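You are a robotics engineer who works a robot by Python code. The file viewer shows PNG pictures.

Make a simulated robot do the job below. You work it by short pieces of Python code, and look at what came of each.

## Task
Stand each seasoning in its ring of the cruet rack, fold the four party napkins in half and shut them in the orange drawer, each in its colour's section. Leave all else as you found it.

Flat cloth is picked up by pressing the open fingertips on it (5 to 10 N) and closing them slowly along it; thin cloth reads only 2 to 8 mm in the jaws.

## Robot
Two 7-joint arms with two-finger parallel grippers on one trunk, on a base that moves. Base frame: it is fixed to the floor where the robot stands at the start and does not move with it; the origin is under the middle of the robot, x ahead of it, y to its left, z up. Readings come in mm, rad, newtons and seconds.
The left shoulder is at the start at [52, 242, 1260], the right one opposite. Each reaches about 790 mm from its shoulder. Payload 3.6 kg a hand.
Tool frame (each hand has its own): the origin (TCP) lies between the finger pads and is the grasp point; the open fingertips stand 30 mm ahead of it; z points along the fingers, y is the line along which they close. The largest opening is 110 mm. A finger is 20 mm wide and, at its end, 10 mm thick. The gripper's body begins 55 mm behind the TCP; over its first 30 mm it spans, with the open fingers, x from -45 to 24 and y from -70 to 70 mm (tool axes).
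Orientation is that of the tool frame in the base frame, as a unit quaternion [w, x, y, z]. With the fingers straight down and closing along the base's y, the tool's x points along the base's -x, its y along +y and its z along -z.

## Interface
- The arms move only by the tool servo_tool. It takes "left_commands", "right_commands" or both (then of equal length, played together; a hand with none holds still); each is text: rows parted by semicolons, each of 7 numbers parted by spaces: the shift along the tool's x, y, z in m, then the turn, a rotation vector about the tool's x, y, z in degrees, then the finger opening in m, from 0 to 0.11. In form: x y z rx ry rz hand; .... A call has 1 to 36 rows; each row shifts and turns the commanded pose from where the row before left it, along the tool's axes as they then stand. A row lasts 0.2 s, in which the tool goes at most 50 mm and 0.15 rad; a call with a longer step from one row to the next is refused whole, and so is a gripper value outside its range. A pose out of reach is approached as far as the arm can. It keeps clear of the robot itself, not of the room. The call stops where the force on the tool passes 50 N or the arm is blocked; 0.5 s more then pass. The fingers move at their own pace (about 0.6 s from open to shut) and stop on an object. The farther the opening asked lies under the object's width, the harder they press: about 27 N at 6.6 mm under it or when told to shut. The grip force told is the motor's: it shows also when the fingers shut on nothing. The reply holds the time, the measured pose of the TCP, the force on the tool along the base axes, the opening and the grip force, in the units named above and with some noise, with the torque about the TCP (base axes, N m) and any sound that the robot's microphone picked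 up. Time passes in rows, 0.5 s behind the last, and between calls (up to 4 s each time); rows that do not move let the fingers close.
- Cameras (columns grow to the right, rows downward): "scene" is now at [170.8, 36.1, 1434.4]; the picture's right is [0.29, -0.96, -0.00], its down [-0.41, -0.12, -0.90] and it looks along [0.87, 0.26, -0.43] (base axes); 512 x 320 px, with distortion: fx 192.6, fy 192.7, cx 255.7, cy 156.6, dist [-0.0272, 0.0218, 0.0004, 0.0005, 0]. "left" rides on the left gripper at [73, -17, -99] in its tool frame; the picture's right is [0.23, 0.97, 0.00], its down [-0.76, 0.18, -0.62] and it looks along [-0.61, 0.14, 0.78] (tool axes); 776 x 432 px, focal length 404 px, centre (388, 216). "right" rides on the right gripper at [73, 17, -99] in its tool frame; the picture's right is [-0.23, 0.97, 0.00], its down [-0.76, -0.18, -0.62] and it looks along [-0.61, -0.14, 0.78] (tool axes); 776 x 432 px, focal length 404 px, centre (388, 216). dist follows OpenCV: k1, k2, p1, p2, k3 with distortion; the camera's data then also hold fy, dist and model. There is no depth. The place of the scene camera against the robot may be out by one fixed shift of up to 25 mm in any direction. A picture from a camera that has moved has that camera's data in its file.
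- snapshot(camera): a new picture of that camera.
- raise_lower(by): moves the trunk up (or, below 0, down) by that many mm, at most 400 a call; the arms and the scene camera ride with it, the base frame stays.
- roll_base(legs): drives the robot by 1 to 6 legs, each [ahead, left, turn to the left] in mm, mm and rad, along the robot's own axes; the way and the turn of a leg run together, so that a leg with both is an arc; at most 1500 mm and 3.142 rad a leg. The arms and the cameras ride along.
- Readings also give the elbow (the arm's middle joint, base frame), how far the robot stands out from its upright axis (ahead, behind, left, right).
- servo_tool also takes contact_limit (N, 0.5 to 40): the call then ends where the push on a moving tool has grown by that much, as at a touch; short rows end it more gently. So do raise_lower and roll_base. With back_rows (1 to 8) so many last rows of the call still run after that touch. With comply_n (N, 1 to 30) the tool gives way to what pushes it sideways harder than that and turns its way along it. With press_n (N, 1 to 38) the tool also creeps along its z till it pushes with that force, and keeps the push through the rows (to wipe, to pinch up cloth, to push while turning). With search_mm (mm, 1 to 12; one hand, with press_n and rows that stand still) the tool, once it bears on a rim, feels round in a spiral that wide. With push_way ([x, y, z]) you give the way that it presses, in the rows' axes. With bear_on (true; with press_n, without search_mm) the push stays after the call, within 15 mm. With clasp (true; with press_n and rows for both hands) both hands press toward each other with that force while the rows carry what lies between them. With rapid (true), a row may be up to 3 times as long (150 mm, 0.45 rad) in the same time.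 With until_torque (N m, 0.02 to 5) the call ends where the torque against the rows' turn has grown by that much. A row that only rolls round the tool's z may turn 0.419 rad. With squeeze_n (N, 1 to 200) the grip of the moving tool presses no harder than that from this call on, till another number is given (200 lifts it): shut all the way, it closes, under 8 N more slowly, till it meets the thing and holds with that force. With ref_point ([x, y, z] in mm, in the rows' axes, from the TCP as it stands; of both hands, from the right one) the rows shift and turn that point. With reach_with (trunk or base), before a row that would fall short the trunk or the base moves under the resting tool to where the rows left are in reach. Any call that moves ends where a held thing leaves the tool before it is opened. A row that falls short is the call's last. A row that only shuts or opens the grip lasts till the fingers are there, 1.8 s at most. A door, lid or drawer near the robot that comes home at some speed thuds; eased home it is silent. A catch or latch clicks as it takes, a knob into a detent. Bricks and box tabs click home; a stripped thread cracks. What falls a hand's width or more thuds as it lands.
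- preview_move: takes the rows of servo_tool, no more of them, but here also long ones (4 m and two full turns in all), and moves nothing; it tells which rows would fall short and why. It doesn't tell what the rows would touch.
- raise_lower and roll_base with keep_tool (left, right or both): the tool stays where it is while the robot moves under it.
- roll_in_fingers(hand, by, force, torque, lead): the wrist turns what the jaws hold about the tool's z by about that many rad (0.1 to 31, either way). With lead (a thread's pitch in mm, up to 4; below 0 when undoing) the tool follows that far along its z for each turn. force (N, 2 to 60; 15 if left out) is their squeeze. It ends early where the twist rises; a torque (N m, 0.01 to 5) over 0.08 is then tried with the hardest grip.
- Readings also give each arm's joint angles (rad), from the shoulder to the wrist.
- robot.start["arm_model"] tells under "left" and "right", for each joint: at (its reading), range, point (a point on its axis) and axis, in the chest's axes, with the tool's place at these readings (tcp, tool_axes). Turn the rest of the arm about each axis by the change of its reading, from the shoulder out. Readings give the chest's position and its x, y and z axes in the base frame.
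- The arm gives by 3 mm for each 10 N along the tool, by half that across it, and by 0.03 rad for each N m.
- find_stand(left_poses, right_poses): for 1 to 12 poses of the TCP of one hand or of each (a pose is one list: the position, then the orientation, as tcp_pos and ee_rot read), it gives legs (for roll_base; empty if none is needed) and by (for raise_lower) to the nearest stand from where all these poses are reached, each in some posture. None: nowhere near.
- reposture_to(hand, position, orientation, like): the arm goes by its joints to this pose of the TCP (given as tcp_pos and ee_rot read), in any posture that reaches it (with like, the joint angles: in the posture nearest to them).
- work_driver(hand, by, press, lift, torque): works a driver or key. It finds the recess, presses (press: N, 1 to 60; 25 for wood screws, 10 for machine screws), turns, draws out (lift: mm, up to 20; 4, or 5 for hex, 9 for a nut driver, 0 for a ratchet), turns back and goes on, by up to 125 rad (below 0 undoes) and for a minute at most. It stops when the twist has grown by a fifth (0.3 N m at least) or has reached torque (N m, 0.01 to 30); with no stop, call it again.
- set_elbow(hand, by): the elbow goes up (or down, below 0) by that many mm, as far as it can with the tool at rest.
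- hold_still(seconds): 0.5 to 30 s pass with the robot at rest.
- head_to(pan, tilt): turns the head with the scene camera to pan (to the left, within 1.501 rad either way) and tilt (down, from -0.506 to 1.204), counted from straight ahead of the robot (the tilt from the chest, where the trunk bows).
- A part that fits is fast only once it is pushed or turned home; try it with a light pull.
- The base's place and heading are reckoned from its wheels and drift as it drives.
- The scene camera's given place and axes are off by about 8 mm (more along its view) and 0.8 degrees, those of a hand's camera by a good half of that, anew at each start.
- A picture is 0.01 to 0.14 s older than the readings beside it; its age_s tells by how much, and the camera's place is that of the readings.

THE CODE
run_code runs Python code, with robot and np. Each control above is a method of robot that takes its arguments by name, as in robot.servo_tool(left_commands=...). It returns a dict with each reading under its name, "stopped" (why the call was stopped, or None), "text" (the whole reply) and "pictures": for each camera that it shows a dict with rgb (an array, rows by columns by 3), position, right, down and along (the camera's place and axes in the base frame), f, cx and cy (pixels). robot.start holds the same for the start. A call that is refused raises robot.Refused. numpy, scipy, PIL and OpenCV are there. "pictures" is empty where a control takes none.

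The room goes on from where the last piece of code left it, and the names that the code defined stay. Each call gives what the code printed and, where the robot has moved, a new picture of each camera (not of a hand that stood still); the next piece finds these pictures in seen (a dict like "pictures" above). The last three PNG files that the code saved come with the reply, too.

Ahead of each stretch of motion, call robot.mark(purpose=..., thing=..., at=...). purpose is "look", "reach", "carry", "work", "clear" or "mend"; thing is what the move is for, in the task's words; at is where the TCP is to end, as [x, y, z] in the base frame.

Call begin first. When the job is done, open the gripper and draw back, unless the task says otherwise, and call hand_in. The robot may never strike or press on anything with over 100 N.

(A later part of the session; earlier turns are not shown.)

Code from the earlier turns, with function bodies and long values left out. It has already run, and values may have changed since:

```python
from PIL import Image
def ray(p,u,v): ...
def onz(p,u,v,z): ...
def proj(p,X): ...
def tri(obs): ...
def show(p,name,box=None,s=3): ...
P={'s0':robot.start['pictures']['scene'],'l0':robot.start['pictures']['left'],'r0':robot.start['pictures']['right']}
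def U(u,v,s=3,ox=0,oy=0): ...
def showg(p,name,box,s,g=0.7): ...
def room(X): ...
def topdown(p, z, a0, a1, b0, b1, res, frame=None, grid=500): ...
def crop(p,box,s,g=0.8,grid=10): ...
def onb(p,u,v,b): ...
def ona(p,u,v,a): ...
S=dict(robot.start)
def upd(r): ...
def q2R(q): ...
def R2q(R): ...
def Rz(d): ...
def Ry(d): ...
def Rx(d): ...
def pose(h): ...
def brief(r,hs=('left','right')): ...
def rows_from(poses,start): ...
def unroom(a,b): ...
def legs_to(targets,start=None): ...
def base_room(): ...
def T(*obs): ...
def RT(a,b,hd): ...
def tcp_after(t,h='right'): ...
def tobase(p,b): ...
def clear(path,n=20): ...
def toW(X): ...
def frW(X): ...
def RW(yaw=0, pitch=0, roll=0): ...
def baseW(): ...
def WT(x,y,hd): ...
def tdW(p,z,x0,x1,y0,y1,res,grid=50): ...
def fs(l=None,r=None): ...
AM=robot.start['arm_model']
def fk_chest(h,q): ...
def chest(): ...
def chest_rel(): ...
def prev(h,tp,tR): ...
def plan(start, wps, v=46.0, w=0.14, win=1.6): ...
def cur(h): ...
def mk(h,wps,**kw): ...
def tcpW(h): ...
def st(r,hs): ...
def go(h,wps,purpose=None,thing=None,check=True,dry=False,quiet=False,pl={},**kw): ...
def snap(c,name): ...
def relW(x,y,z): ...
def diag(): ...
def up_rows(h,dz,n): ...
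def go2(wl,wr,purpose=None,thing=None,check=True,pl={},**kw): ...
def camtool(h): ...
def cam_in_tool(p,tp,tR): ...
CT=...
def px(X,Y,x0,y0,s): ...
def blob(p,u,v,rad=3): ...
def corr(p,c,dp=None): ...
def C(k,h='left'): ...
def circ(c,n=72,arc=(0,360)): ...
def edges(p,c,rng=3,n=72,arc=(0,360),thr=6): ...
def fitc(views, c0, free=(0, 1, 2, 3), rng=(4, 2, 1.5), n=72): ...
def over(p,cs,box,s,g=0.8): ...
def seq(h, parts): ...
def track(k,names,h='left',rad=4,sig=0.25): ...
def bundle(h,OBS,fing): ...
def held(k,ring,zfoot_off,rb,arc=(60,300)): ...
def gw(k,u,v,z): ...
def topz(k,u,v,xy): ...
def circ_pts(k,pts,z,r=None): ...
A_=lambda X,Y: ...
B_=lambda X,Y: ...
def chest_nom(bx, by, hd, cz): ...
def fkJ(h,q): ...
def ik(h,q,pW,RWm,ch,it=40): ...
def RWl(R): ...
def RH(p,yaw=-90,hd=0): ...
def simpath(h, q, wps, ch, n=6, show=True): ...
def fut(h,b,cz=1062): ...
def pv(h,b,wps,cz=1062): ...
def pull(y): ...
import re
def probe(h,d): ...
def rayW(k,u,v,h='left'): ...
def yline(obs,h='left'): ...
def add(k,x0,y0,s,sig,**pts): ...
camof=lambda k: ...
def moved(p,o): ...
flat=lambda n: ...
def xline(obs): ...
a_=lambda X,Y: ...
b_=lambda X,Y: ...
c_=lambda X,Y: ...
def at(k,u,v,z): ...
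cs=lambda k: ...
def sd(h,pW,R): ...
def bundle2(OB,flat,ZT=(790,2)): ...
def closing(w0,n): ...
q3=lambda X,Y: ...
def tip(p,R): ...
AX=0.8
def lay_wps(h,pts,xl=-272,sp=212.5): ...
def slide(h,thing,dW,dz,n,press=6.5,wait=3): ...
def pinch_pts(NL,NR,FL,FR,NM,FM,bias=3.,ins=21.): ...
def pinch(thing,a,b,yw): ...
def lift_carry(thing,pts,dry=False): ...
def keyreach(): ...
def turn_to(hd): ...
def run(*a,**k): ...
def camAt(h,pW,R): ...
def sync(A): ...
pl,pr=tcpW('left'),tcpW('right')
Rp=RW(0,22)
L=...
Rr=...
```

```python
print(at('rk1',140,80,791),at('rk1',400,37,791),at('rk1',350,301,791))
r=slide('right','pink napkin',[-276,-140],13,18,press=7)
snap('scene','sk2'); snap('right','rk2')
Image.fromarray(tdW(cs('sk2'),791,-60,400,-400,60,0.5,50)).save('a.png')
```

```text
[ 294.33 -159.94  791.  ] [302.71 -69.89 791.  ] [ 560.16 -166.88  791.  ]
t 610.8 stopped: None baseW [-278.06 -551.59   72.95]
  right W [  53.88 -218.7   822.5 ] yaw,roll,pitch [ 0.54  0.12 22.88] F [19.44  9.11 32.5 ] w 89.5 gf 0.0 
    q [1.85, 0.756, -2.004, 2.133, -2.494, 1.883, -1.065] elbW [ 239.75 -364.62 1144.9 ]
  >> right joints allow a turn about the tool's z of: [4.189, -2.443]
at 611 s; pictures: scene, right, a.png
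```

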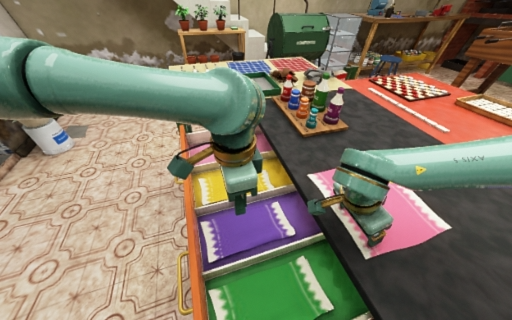

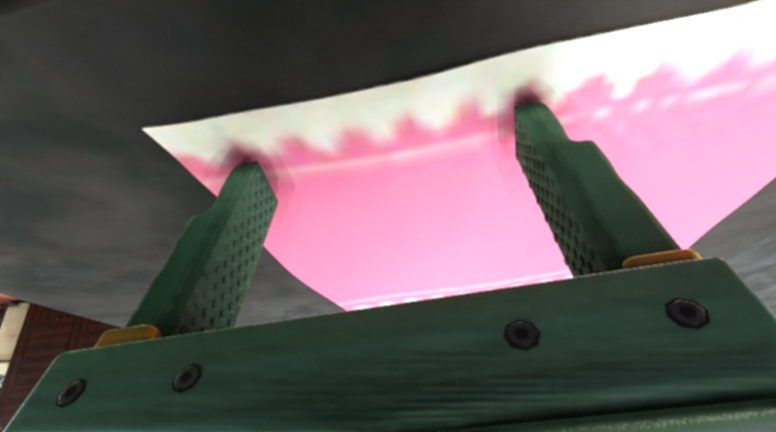

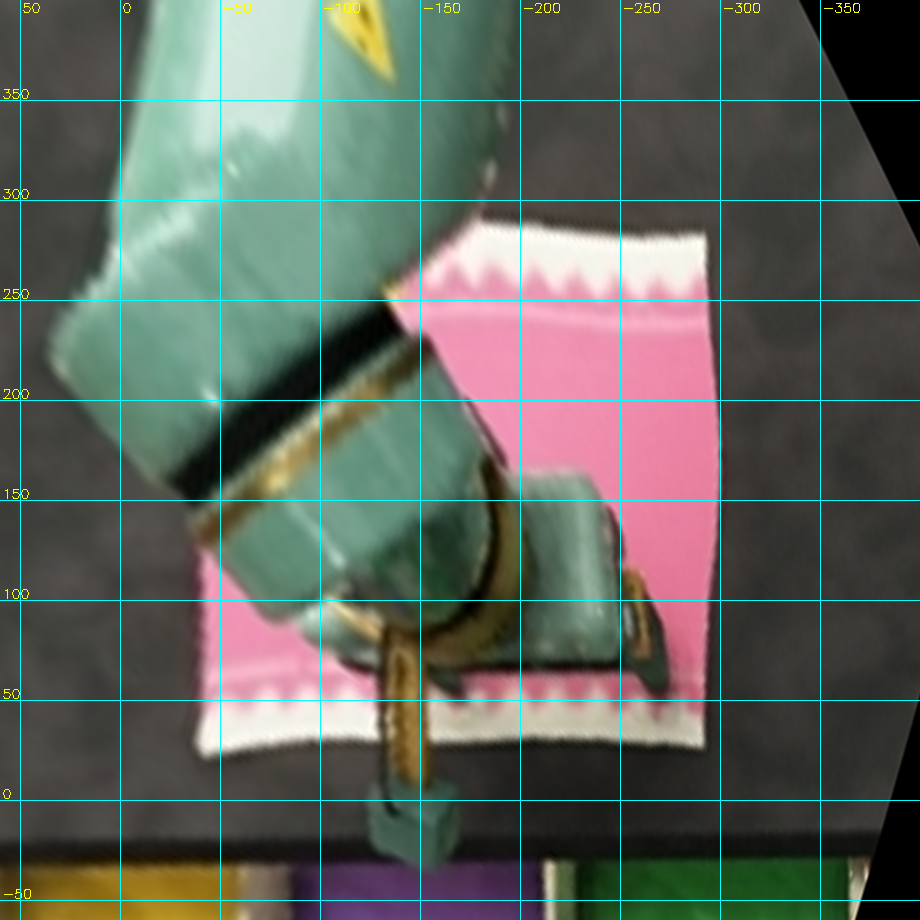

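```python
K4=(-263,-556,60); bw=baseW(); dh=K4[2]-bw[2]
pre=lambda p: np.r_[Rz(-dh).apply([p[0]-K4[0],p[1]-K4[1],0])[:2]+bw[:2],p[2]]
pr=tcpW('right')
Rr=[('m',[(pr+[0,0,30],None,90,22),(pre([268,-163,856]),RW(-dh),44,36)])]
L=[('w',2),('m',[(pre([54,-162,852]),RW(-dh),44,32)])]
r=run('reach','pink napkin',left=L,right=Rr,settle=0,at=[54,-162,852]); st(r,['left','right'])
assert min(tcpW('left')[2],tcpW('right')[2])>838
r=upd(robot.roll_base(legs=legs_to([WT(*K4)]))); r=upd(robot.hold_still(seconds=0.5)); st(r,['left','right'])
snap('scene','sk3'); snap('left','k3'); snap('right','rk3'); print(sd('left',[54,-162,821],RW(0)),sd('right',[268,-163,821],RW(0)))
```

```text
9 rows, 2.8 s | None
t 613.6 stopped: None baseW [-278.06 -551.59   72.95]
  left W [-54.74 -95.   850.9 ] yaw,roll,pitch [12.95 -0.15  0.05] F [ 0.03  0.86 -0.2 ] w 43.8 gf 0.0 
    q [1.754, -0.213, -1.752, 0.986, 2.201, -1.738, 0.684] elbW [-304.55 -139.96 1128.5 ]
  right W [152.41 -55.35 842.7 ] yaw,roll,pitch [12.33  0.07 -1.23] F [-0.58  1.21  0.1 ] w 44.2 gf 0.1 
    q [1.759, 0.632, -1.796, 1.124, -1.908, 1.63, -2.101] elbW [ 210.02 -330.49 1127.  ]
  >> left joints allow a turn about the tool's z of: [3.84, -2.793]
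  >> right joints allow a turn about the tool's z of: [5.236, -1.047]
t 615.9 stopped: None baseW [-264.29 -557.82   60.29]
  left W [  54.65 -161.15  851.8 ] yaw,roll,pitch [-0.16 -0.18  0.18] F [-0.58  0.07  0.3 ] w 43.8 gf 0.1 
    q [1.745, -0.237, -1.749, 0.946, 2.201, -1.745, 0.665] elbW [-195.2 -154.5 1126.6]
  right W [ 264.33 -165.8   845.5 ] yaw,roll,pitch [ 0.08  1.06 -1.69] F [ 0.13 -0.48  0.1 ] w 44.2 gf 0.1 
    q [1.751, 0.644, -1.785, 1.126, -1.897, 1.613, -2.114] elbW [ 265.24 -451.96 1126.5 ]
  >> left_mean force: [0.52, 0.09, 0.26]
  >> right_mean force: [0.31, 0.02, 0.14]
564 547
at 616 s; pictures: scene, right, left
```

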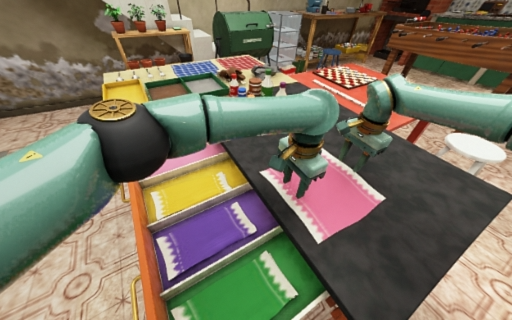

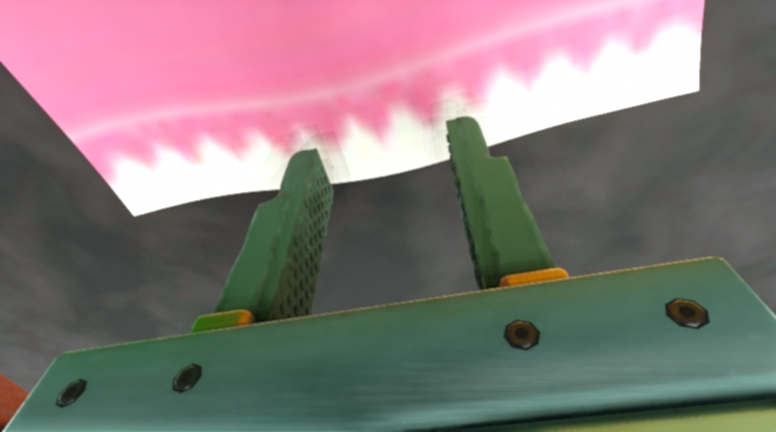

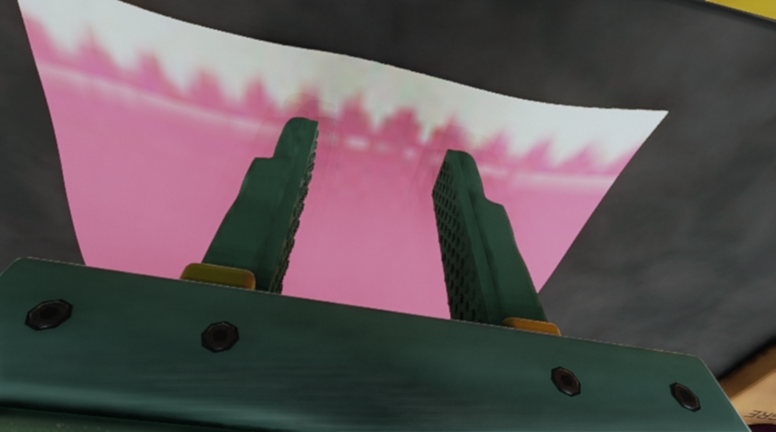

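```python
z=791
FR,FL,FM=at('rk3',133,216,z),at('rk3',699,91,z),at('rk3',385,177,z); NL,NM=at('k3',668,111,z),at('k3',390,66,z); s1=at('k3',19,3,z); NR=np.array([at('sk3',318,243,z)[0],s1[1],z])
print(FR,FL,FM,NL,NM,s1,at('sk3',318,243,z),np.linalg.norm(NL-NR),np.linalg.norm(FL-FR))
a,b,yw=pinch_pts(NL,NR,FL,FR,NM,FM,bias=4); print(a,b,yw,np.linalg.norm(b-a))
assert abs(a[0]-54)<8 and abs(a[1]+162)<10 and abs(b[0]-268)<8 and abs(b[1]+163)<10
r=pinch('pink napkin',a,b,yw)
snap('left','k4'); snap('right','rk4')
```

```text
[ 279.44 -297.95  791.  ] [275.96 -40.61 791.  ] [ 286.2  -172.34  791.  ] [ 22.72 -45.58 791.  ] [  31.28 -162.2   791.  ] [  39.96 -294.34  791.  ] [  23.7  -292.76  791.  ] 248.76451463776465 257.3579528341367
[  52.29 -165.88  791.  ] [ 265.18 -165.31  791.  ] 0.15304474614152355 212.88840224004727
3 rows, 1.5 s | None
[  52.43 -166.64  823.2 ] [ 267.7  -166.01  824.  ]
t 621.4 stopped: None baseW [-264.29 -557.82   60.29]
  left W [  52.11 -166.39  820.2 ] yaw,roll,pitch [ 0.35 -0.22 -0.07] F [ 1.97 -0.89  6.1 ] w 1.7 gf 27.4 
    q [1.682, -0.244, -1.766, 0.937, 2.138, -1.702, 0.66] elbW [-191.36 -156.08 1107.4 ]
  right W [ 265.74 -167.4   821.2 ] yaw,roll,pitch [ 0.2  -0.11 -0.04] F [-1.02  0.16  8.1 ] w 2.1 gf 27.0 
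    q [1.71, 0.614, -1.799, 1.089, -1.916, 1.576, -2.103] elbW [ 261.44 -443.97 1113.7 ]
  >> left_mean force: [-0.44, 0.12, 6.37]
  >> right_mean force: [0.03, -0.02, 6.34]
  >> left joints allow a turn about the tool's z of: [3.665, -2.793]
  >> right joints allow a turn about the tool's z of: [5.236, -1.047]
at 621 s; pictures: scene, right, left
```

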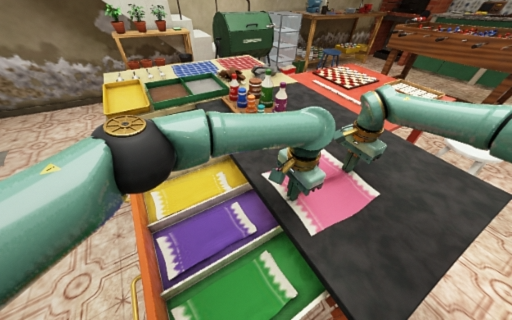

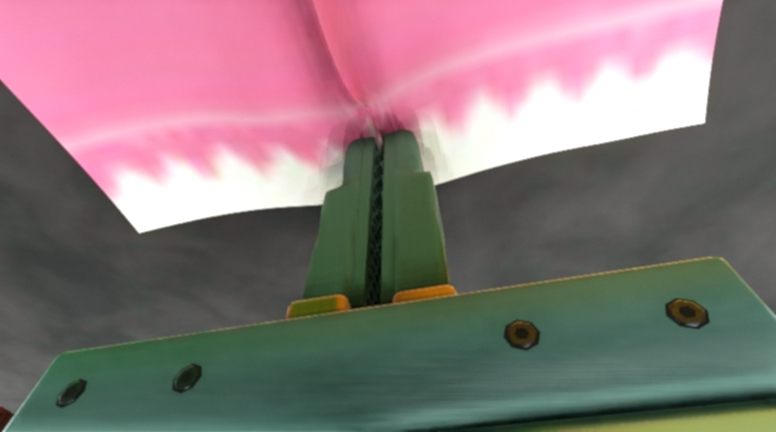

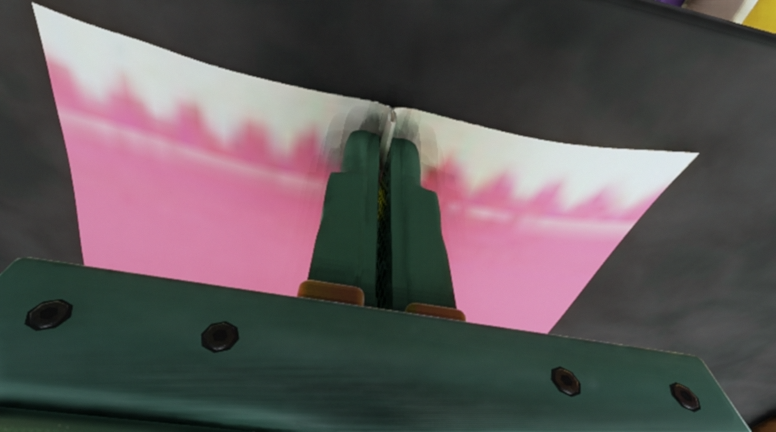

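```python
pl,pr=tcpW('left'),tcpW('right'); sp=float(np.linalg.norm((pr-pl)[:2]))-1.0; print(sp)
a2=np.array([pl[0]-50,pl[1]-50,958]); b2=a2+Rz(AX).apply([sp,0,0])
A=sync({'left':[([pl[0],pl[1],921],None,0,22),(a2,RW(AX),0,26)],'right':[([pr[0],pr[1],921],None,0,22),(b2,RW(AX),0,26)]})
r=run('work','pink napkin (fold in half)',left=[('m',A['left'],dict(win=2.2))],right=[('m',A['right'],dict(win=2.2))],settle=0)
robot.mark(purpose='carry',thing='pink napkin',at=[float(v) for v in frW(a2+[0,0,65])])
r=upd(robot.raise_lower(by=65)); st(r,['left','right'])
snap('scene','sk5'); snap('left','k5'); snap('right','rk5')
```

```text
212.63092004670122
{'left': [559, 500], 'right': [538, 474]}
10 rows, 2.5 s | None
t 625.4 stopped: None baseW [-264.29 -557.82   60.29]
  left W [   3.76 -215.84 1019.1 ] yaw,roll,pitch [0.56 0.22 0.08] F [1.38 0.32 0.  ] w 1.7 gf 27.1 
    q [1.979, -0.127, -1.747, 1.278, 2.463, -1.798, 0.881] elbW [-233.42 -157.17 1280.1 ]
  right W [ 217.94 -210.58 1016.9 ] yaw,roll,pitch [ 0.71 -0.11 -0.04] F [-1.41  0.46  0.3 ] w 2.1 gf 26.8 
    q [1.967, 0.73, -1.857, 1.388, -1.89, 1.812, -2.053] elbW [ 266.01 -498.7  1260.6 ]
at 626 s; pictures: scene, right, left
```

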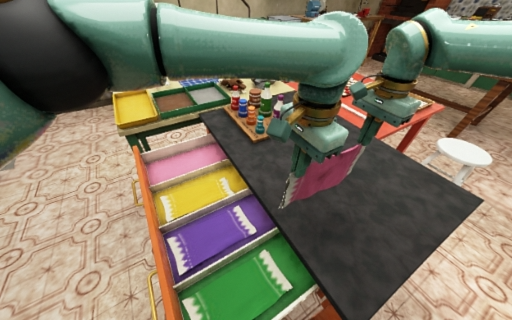

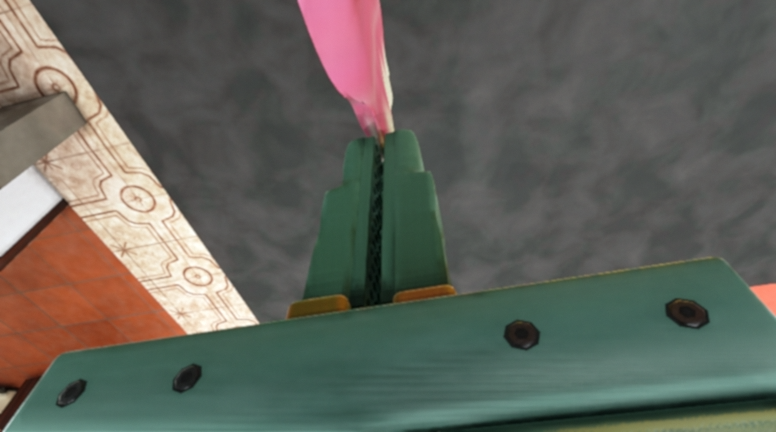

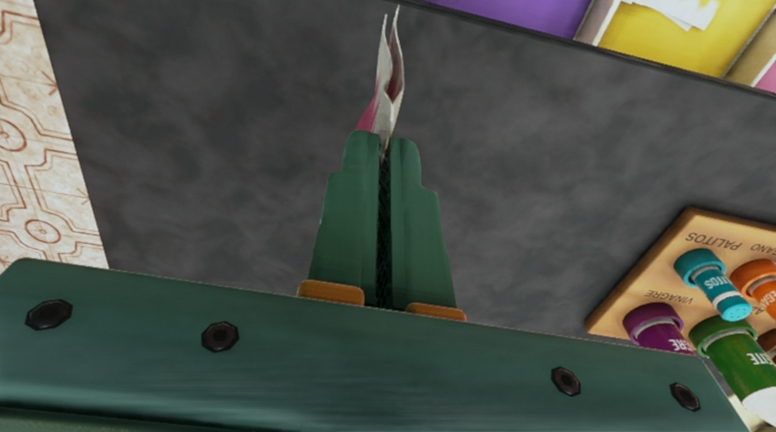

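```python
t1=WT(-555,-575,60.3); t2=WT(-541,-40,60.3)
a_2=tcp_after(t2,'left'); a_2[2]-=57
robot.mark(purpose='carry',thing='pink napkin',at=a_2)
r=upd(robot.roll_base(legs=legs_to([t1,t2]))); st(r,['left','right'])
r=upd(robot.hold_still(seconds=0.8)); diag(); DROP=57.
snap('scene','sk6'); snap('left','k6'); snap('right','rk6'); show(P['sk6'],'a.png',s=3)
```

```text
t 672.4 stopped: None baseW [-535.27  -38.62   59.77]
  left W [-266.95  301.75  963.7 ] yaw,roll,pitch [ 0.2   0.11 -0.33] F [ 1.77 -0.49  0.2 ] w 1.7 gf 27.3 
    q [1.916, 0.009, -1.78, 1.522, 2.297, -1.656, 0.93] elbW [-533.44  390.68 1257.1 ]
  right W [-51.51 303.26 960.6 ] yaw,roll,pitch [ 0.2  -0.29  0.14] F [-0.95 -0.41 -0.7 ] w 2.1 gf 26.9 
    q [1.901, 0.717, -1.841, 1.527, -1.948, 1.735, -1.857] elbW [  -6.6   21.5 1240.4]
left tcpW [-266.45  299.47  907.5 ] fk [-267.34  299.6   908.56] elbow read [-531.33  395.37 1226.7 ] fk [-530.03  396.78 1167.62]
right tcpW [-53.41 301.95 904.2 ] fk [-53.84 301.93 904.79] elbow read [  -6.81   19.76 1214.  ] fk [  -8.06   23.63 1155.6 ]
chest (array([  48.23,    2.43, 1145.4 ]), np.float64(7.735490470424693), np.float64(-0.13596325394124734)) [-316.0, 447.0]
at 674 s; pictures: scene, right, left, a.png
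```

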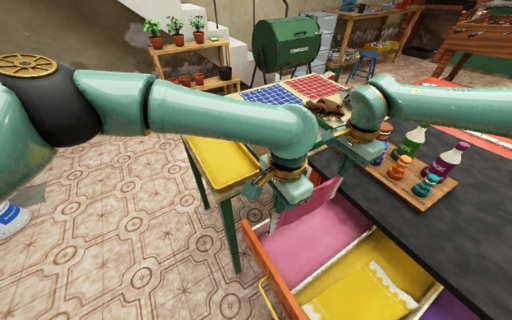

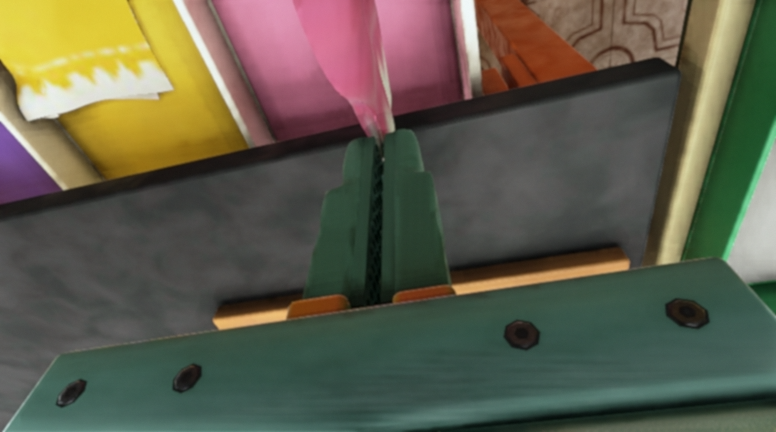

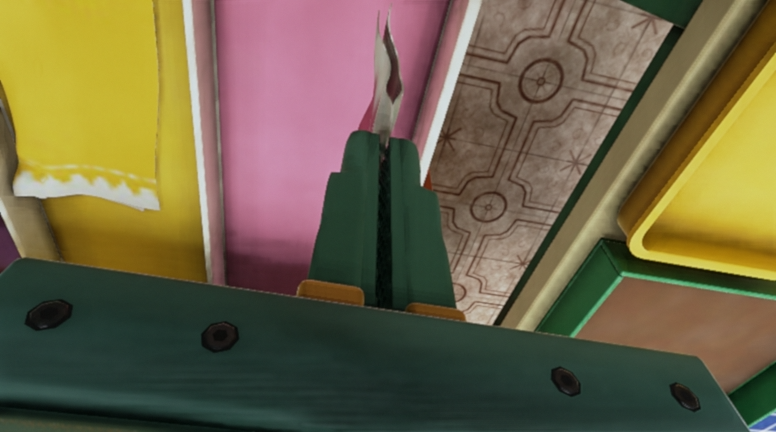

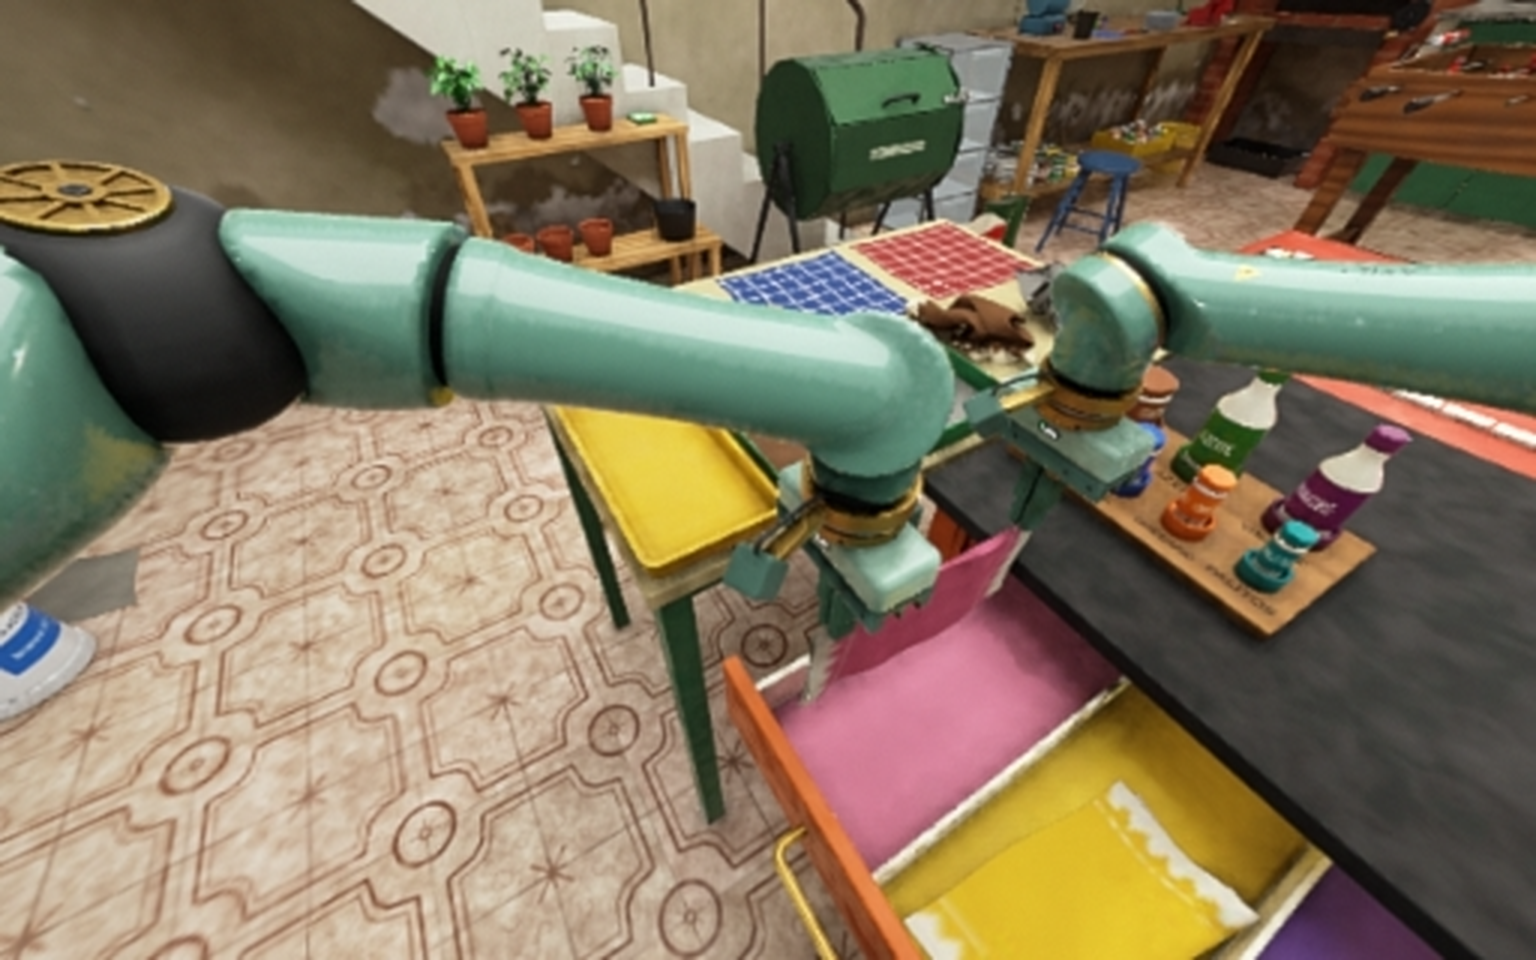

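```python
print(r['text'])
def tcp_from(k,h):
    p=P[k]; M=np.stack([p['right'],p['down'],p['along']],1); c=CT[h]; Mt=np.stack([c['right'],c['down'],c['along']],1); R=M@Mt.T
    return toW(p['position']-R@c['position'])
print(tcp_from('k6','left'),tcp_from('rk6','right'))
snap('left','k7'); snap('right','rk7'); print(tcp_from('k7','left'),tcp_from('rk7','right'))
Image.fromarray(tdW(cs('sk6'),714,-400,100,-50,450,0.5,50)).save('a.png')
```

```text
time_s: 673.4
left_tcp_pos: [1994.2, -168.6, 907.5]
left_ee_rot: [-0.001, 0.947, 0.32, 0.002]
left_contact_force: [-1.1, -1.2, 0.5]
left_mean force: [-0.94, -1.04, -0.71]
left_ft_torque: [0.01, 0.04, -0.01]
left_grip_width: 1.7
left_grip_force: 26.7
left_joint angles: [1.808, -0.002, -1.831, 1.525, 2.155, -1.576, 0.918]
left_elbow: [2262.4, -82.4, 1226.7]
right_tcp_pos: [1827.2, -300.9, 904.2]
right_ee_rot: [-0.002, 0.946, 0.325, -0.002]
right_contact_force: [0.7, 0.4, -0.9]
right_mean force: [1.17, 0.17, -0.5]
right_ft_torque: [0.03, -0.04, -0.01]
right_grip_width: 2.1
right_grip_force: 26.8
right_joint angles: [1.787, 0.719, -1.848, 1.532, -1.983, 1.62, -1.789]
right_elbow: [1617.7, -106.2, 1214.0]
trunk travel left (down, up): [-316.0, 447.0]
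robot x, y, heading: [2000.0, 263.4, -1.44]
stands out: [600.0, 307.0, 301.0, 500.0]
chest position: [2008.7, 215.9, 1145.4]
chest axes: [[0.1269, -0.9827, -0.1346], [0.9918, 0.128, 0.0004], [0.0168, -0.1335, 0.9909]]
head pan, tilt: [0.002, 0.752]
stops so far: 16
[-266.2   297.43  907.78] [-53.19 301.08 902.73]
[-265.85  297.57  907.53] [-53.25 300.99 902.93]
at 675 s; pictures: a.png
```

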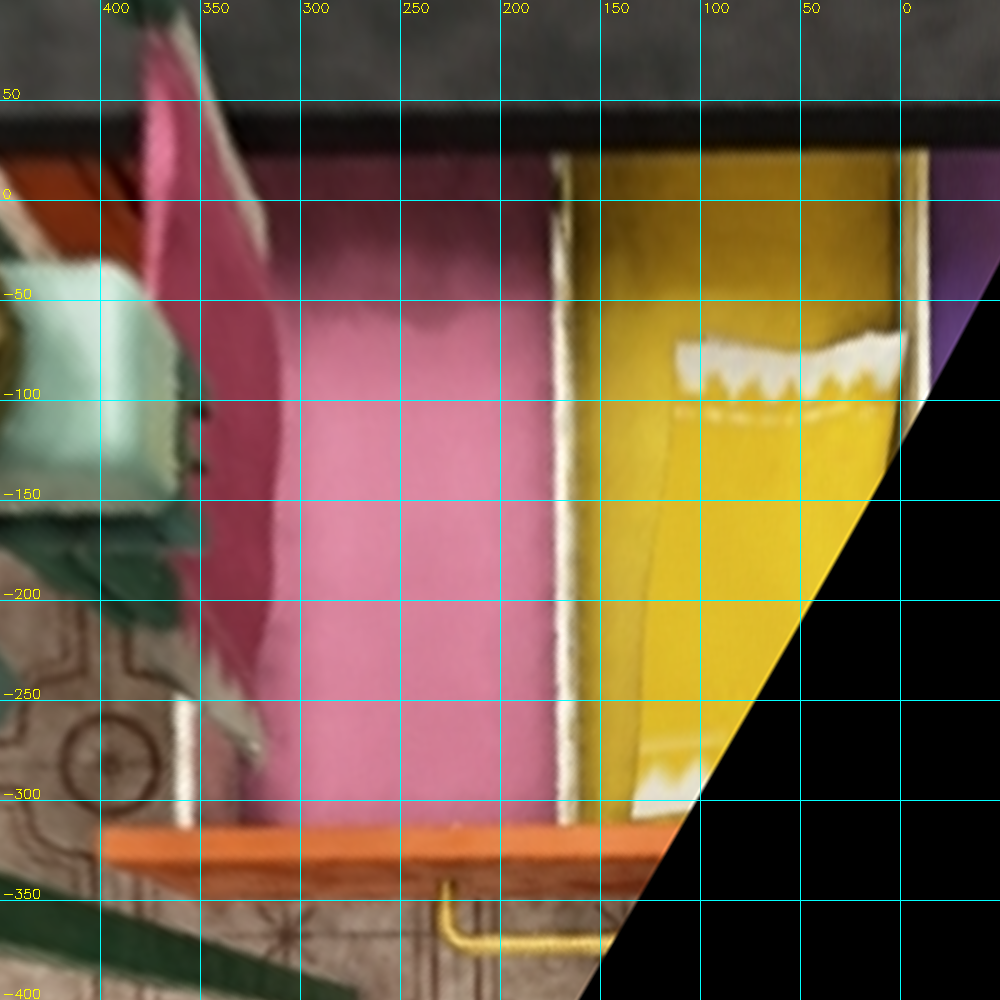

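```python
print('div1 top',at('k7',188,3,713),at('k7',211,280,713),at('rk7',179,3,713),at('rk7',249,143,713))
print('div1 foot pink side',at('k7',216,3,674),at('k7',226,280,674),at('rk7',217,3,674),at('rk7',273,139,674))
print('wall top',at('k7',474,3,731),at('k7',424,180,731),at('rk7',467,3,731),at('rk7',475,95,731),'foot',at('k7',449,3,674),at('k7',414,135,674),at('rk7',451,3,674),at('rk7',461,97,674))
print('table edge top',at('rk7',3,218,789),at('rk7',300,154,789),at('rk7',500,108,789),at('rk7',675,70,789))
q3=lambda X,Y:('sk6',*px(X,Y,0,0,3))
print('panel top inner',at(*q3(739,657),757),at(*q3(915,935),757),'outer',at(*q3(725,660),757),at(*q3(893,950),757),'edge',at(*q3(1130,652),789),at(*q3(1490,955),789))
c0,A0=chest()
for h in('left','right'):
    sh=toW(c0+A0@np.array(AM[h]['point'][1])); _,_,pts_,_=fkJ(h,np.array(S[h+'_joint angles'])); wr=toW(c0+A0@pts_[5]); w=wr-sh
    for d in ([250,100,0],[60,100,-330],[150,250,-100]):
        d=np.array(d,float); u=d/np.linalg.norm(d); t_=-w@u+np.sqrt((w@u)**2+603**2-w@w)
        m=re.search(r'short by ([\d.]+) mm',probe(h,d)); print(h,d,'expect %.0f'%(np.linalg.norm(d)-t_),m and m.group(1))
```

```text
div1 top [-258.11  169.58  713.  ] [ 10.64 174.27 713.  ] [-102.01  171.28  713.  ] [  3.54 170.94 713.  ]
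div1 foot pink side [-251.89  174.61  674.  ] [ 53.17 177.21 674.  ] [-92.03 178.78 674.  ] [ 22.39 174.2  674.  ]
wall top [-302.62  347.57  731.  ] [-171.28  353.75  731.  ] [-64.68 352.24 731.  ] [ -5.17 351.69 731.  ] foot [-290.71  342.7   674.  ] [-181.04  345.86  674.  ] [-53.7  347.35 674.  ] [ 20.01 346.43 674.  ]
table edge top [-14.14  15.45 789.  ] [-17.4  237.38 789.  ] [-20.94 358.12 789.  ] [-22.32 448.85 789.  ]
panel top inner [-322.29  375.01  757.  ] [-317.55  122.54  757.  ] outer [-335.57  379.13  757.  ] [-336.4   124.15  757.  ] edge [-13.79 178.11 789.  ] [ -9.49 -63.62 789.  ]
left [250. 100.   0.] expect 140 151.0
left [  60.  100. -330.] expect 107 106.0
left [ 150.  250. -100.] expect 150 149.0
right [250. 100.   0.] expect 114 117.0
right [  60.  100. -330.] expect 127 126.0
right [ 150.  250. -100.] expect 176 176.0
at 675 s; pictures: scene
```

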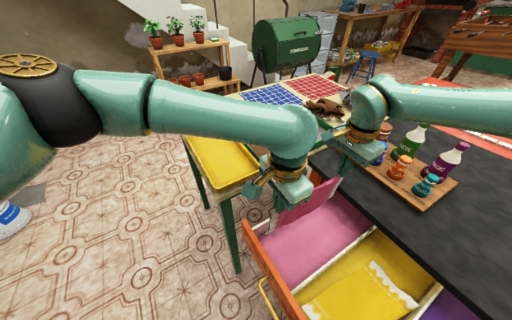

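```python
sp=212.6; xl=-275
pts=[(327,830,4,0,22,0),(328,797,6,1,18,0),(313,783,8,3,16,0),(261,735,11,7,16,0),(215,687,13,8,16,0)]
A=sync({h:lay_wps(h,pts,xl,sp) for h in('left','right')})
pl,pr=A['left'][-1][0],A['right'][-1][0]
L=[('m',A['left'],dict(win=2)),('w',2),('g',[10,18]),('m',[(pl+[0,-5,8],None,18,8),(pl+[0,-2,60],None,18,25),([-280,235,850],RW(0,0,4),18,40),([-300,280,965],RW(0,12),18,40)]),('w',1)]
Rr=[('m',A['right'],dict(win=2)),('w',2),('g',[10,18]),('m',[(pr+[0,-5,8],None,18,8),(pr+[-3,-2,60],None,18,25),([-74,205,865],RW(0,5,4),30,40),([-80,185,1000],RW(0),44,40)]),('w',1)]
Q=run('carry','pink napkin',left=L,right=Rr,dry=True)
for h in Q: print(h,[sd(h,toW(p_),R_) for p_,R_,g_ in Q[h][0]])
for (p_,R_,g_),(p2,R2,g2) in zip(Q['left'][0],Q['right'][0]): print(toW(p_).round(0),toW(p2).round(0),round(float(np.linalg.norm(p_+R_.apply([0,0,25])-p2-R2.apply([0,0,25]))),1),g_)
```

```text
{'left': [478, 484, 481, 484, 501], 'right': [486, 486, 468, 430, 416]}
33 rows: every row is in reach
left [475, 476, 477, 479, 481, 482, 481, 480, 481, 481, 483, 485, 488, 492, 496, 499, 501, 501, 501, 501, 501, 500, 495, 485, 474, 461, 449, 431, 413, 401, 397, 397]
right [474, 477, 482, 485, 485, 478, 468, 458, 449, 441, 434, 428, 424, 421, 418, 417, 416, 416, 416, 416, 416, 414, 408, 396, 384, 374, 369, 364, 359, 358, 360, 361, 361]
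[-267.  302.  903.] [-54. 305. 900.] 213.2 0.0
[-270.  309.  890.] [-57. 312. 888.] 213.0 0.0
[-273.  318.  871.] [-60. 321. 870.] 212.8 0.0
[-275.  324.  853.] [-62. 327. 853.] 212.6 0.0
[-275.  324.  836.] [-63. 327. 836.] 212.6 0.0
[-275.  318.  823.] [-63. 321. 823.] 212.5 0.0
[-275.  308.  812.] [-64. 311. 812.] 212.4 0.0
[-275.  296.  801.] [-64. 299. 801.] 212.3 0.0
[-275.  285.  791.] [-65. 288. 791.] 212.2 0.0
[-275.  273.  781.] [-65. 276. 781.] 212.1 0.0
[-275.  262.  771.] [-66. 265. 770.] 212.1 0.0
[-275.  251.  760.] [-66. 254. 760.] 212.0 0.0
[-275.  240.  749.] [-66. 243. 749.] 212.0 0.0
[-275.  229.  738.] [-66. 232. 738.] 212.0 0.0
[-275.  219.  727.] [-66. 222. 727.] 211.9 0.0
[-275.  211.  719.] [-66. 214. 719.] 211.9 0.0
[-275.  208.  716.] [-66. 211. 716.] 211.9 0.0
[-275.  208.  716.] [-66. 211. 716.] 211.9 0.0
[-275.  208.  716.] [-66. 211. 716.] 211.9 0.0
[-275.  208.  716.] [-66. 211. 716.] 211.9 10
[-275.  208.  716.] [-66. 211. 716.] 211.9 18
[-275.  207.  718.] [-66. 210. 718.] 211.9 18.0
[-275.  204.  728.] [-67. 208. 727.] 211.7 18.0
[-275.  205.  750.] [-68. 208. 746.] 210.7 18.0
[-275.  208.  777.] [-69. 209. 771.] 209.6 18.0
[-277.  220.  811.] [-71. 208. 804.] 209.8 18.0
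[-281.  234.  848.] [-73. 206. 843.] 211.7 18.0
[-286.  248.  884.] [-75. 202. 880.] 216.6 18.0
[-292.  263.  921.] [-76. 197. 918.] 223.8 18.0
[-298.  275.  953.] [-78. 192. 956.] 231.5 18.0
[-300.  280.  965.] [-79. 187. 988.] 235.9 18.0
[-300.  280.  965.] [ -80.  185. 1000.] 237.4 18.0
at 675 s; pictures: scene
```

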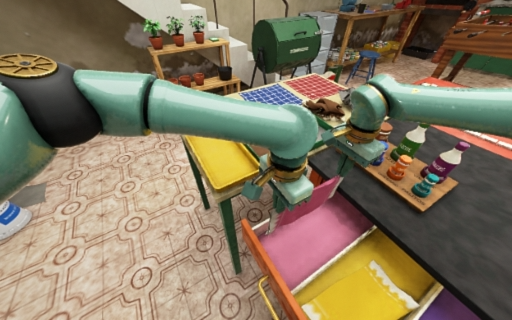

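```python
r=upd(robot.hold_still(seconds=0.6)); st(r,['left','right'])
```

```text
t 675.2 stopped: None baseW [-535.34  -38.7    59.77]
  left W [-266.84  298.63  907.7 ] yaw,roll,pitch [-0.38 -0.04 -0.25] F [ 0.72 -0.05  0.4 ] w 1.7 gf 27.2 
    q [1.808, -0.002, -1.831, 1.525, 2.155, -1.576, 0.918] elbW [-531.33  395.37 1226.7 ]
  right W [-53.28 299.82 904.3 ] yaw,roll,pitch [ 0.2  -0.29  0.14] F [-0.49 -0.63 -0.2 ] w 2.1 gf 27.0 
    q [1.787, 0.717, -1.848, 1.532, -1.983, 1.62, -1.789] elbW [  -8.86   20.21 1213.5 ]
  >> left_mean force: [-0.72, -0.4, -0.42]
  >> right_mean force: [0.48, 0.65, -0.11]
at 675 s; pictures: scene
```

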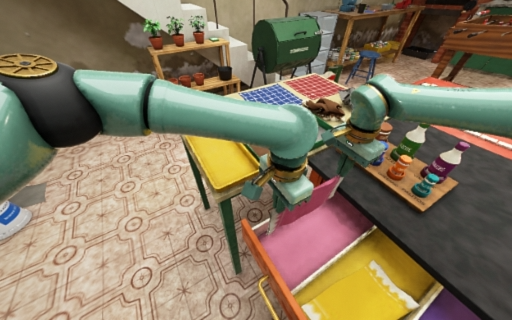

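```python
r=run('carry','pink napkin',left=L,right=Rr,at=[-275,208,716])
snap('scene','sk8'); snap('left','k8'); snap('right','rk8'); show(P['sk8'],'a.png',(200,120,480,320),5)
```

```text
33 rows, 8.1 s | stopped in row 33 (left hand): the arm was blocked; the commanded pose is now the measured one
t 684.1 stopped: None baseW [-535.34  -38.7    59.77]
  left W [-304.3   272.11  912.1 ] yaw,roll,pitch [-0.05 -1.1  11.4 ] F [-0.66 -1.01  1.3 ] w 18.1 gf 0.0 
    q [1.611, 0.215, -1.62, 1.908, 1.841, -1.634, 1.157] elbW [-590.11  428.56 1168.3 ]
  right W [-84.07 182.05 944.4 ] yaw,roll,pitch [ 0.09  0.26 -0.76] F [-0.64 -0.01  0.3 ] w 44.1 gf 0.1 
    q [1.873, 1.084, -1.796, 2.082, -2.073, 1.754, -1.658] elbW [  20.16  -88.71 1225.2 ]
  >> left_mean force: [0.14, -0.06, 0.29]
  >> right_mean force: [0.28, -0.05, 0.05]
at 684 s; pictures: scene, right, left, a.png
```

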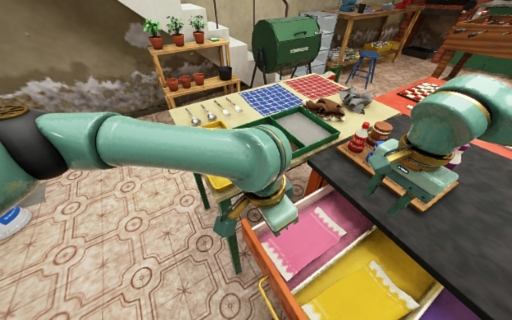

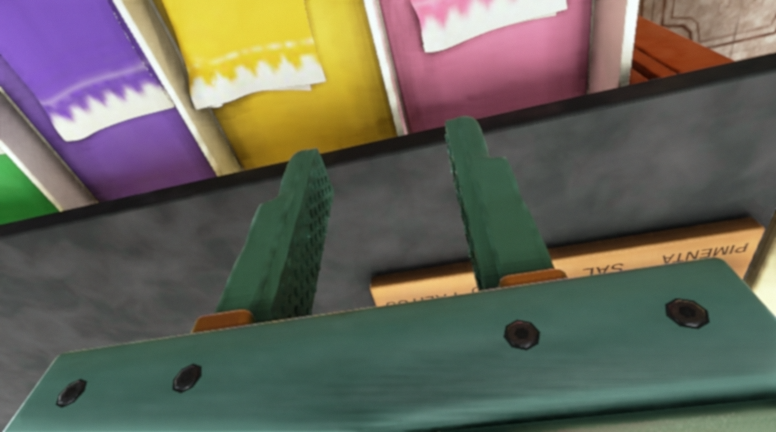

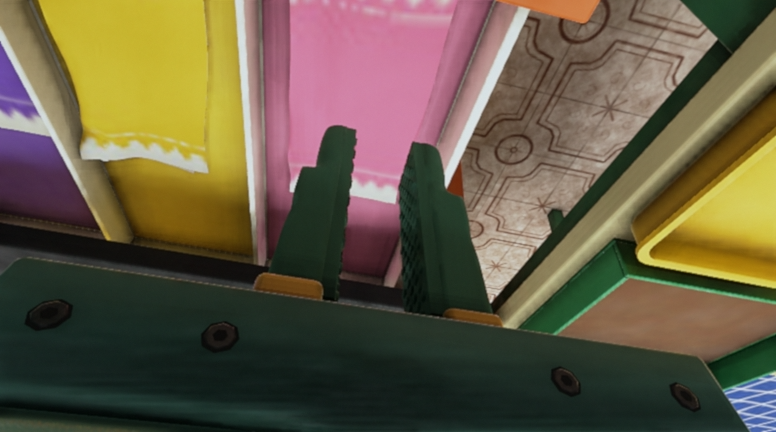

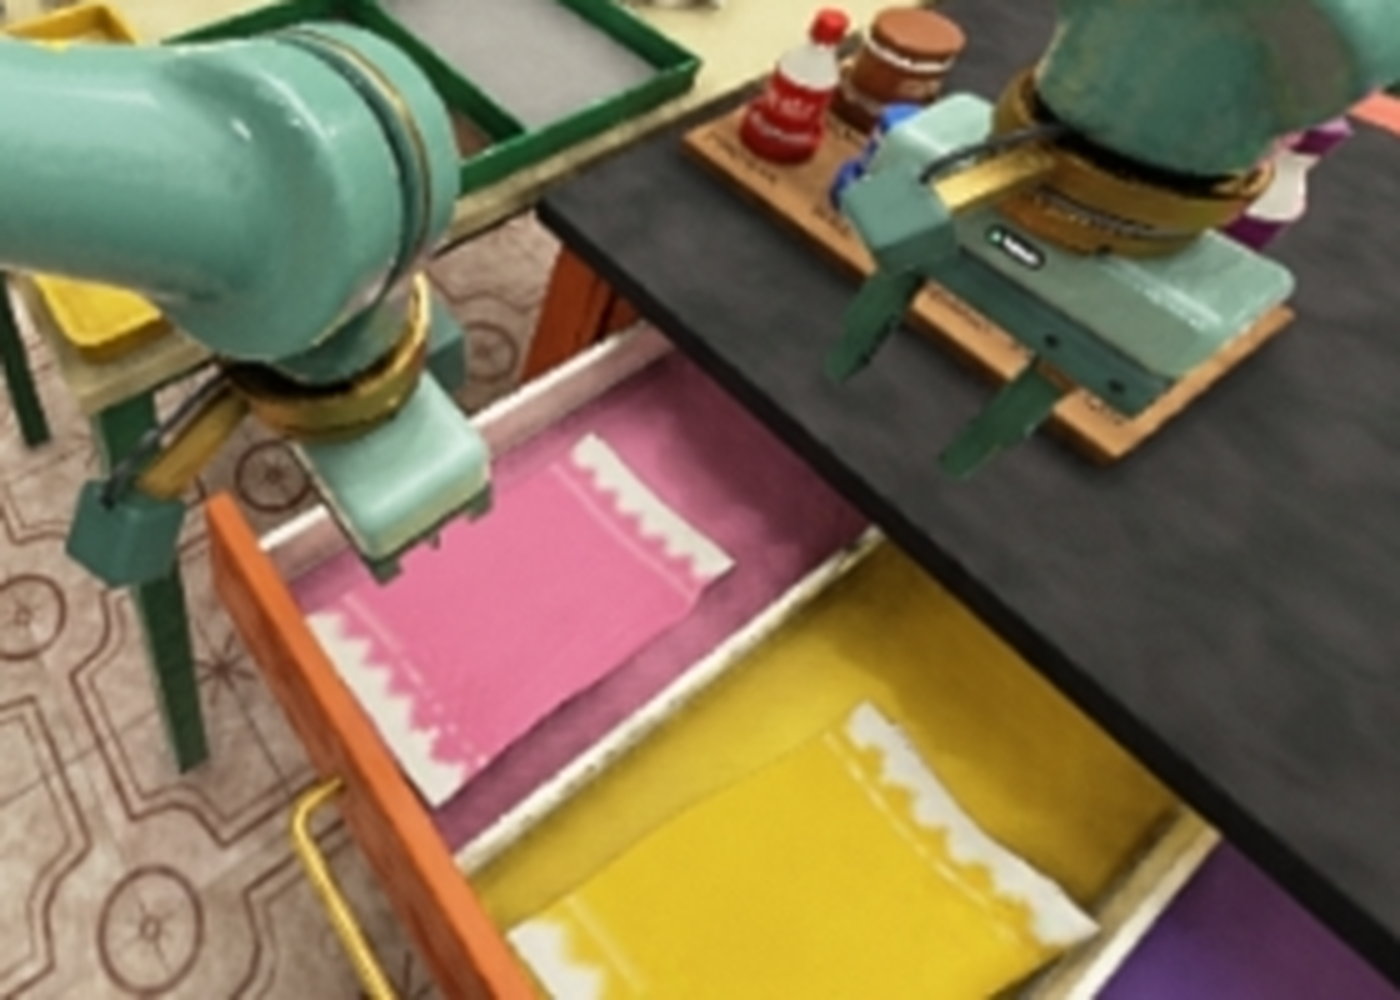

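```python
Image.fromarray(crop(P['rk8'],(0,0,620,200),2.5,1,20)).save('a.png')
Image.fromarray(crop(P['k8'],(0,0,480,220),3,1,20)).save('b.png')
Image.fromarray(np.hstack([tdW(cs('k8'),678,-340,20,-60,380,0.6,50),tdW(cs('sk8'),678,-340,20,-60,380,0.6,50)])).save('c.png')
X,e=tri([(cs('rk8'),196,108),(cs('k8'),83,159),(cs('sk8'),*px(1100,932,200,120,5))]); print(toW(X),e)
```

```text
[-47.99  -8.26 692.05] [0.8, 3.2, 4.0]
at 684 s; pictures: a.png, b.png, c.png
```

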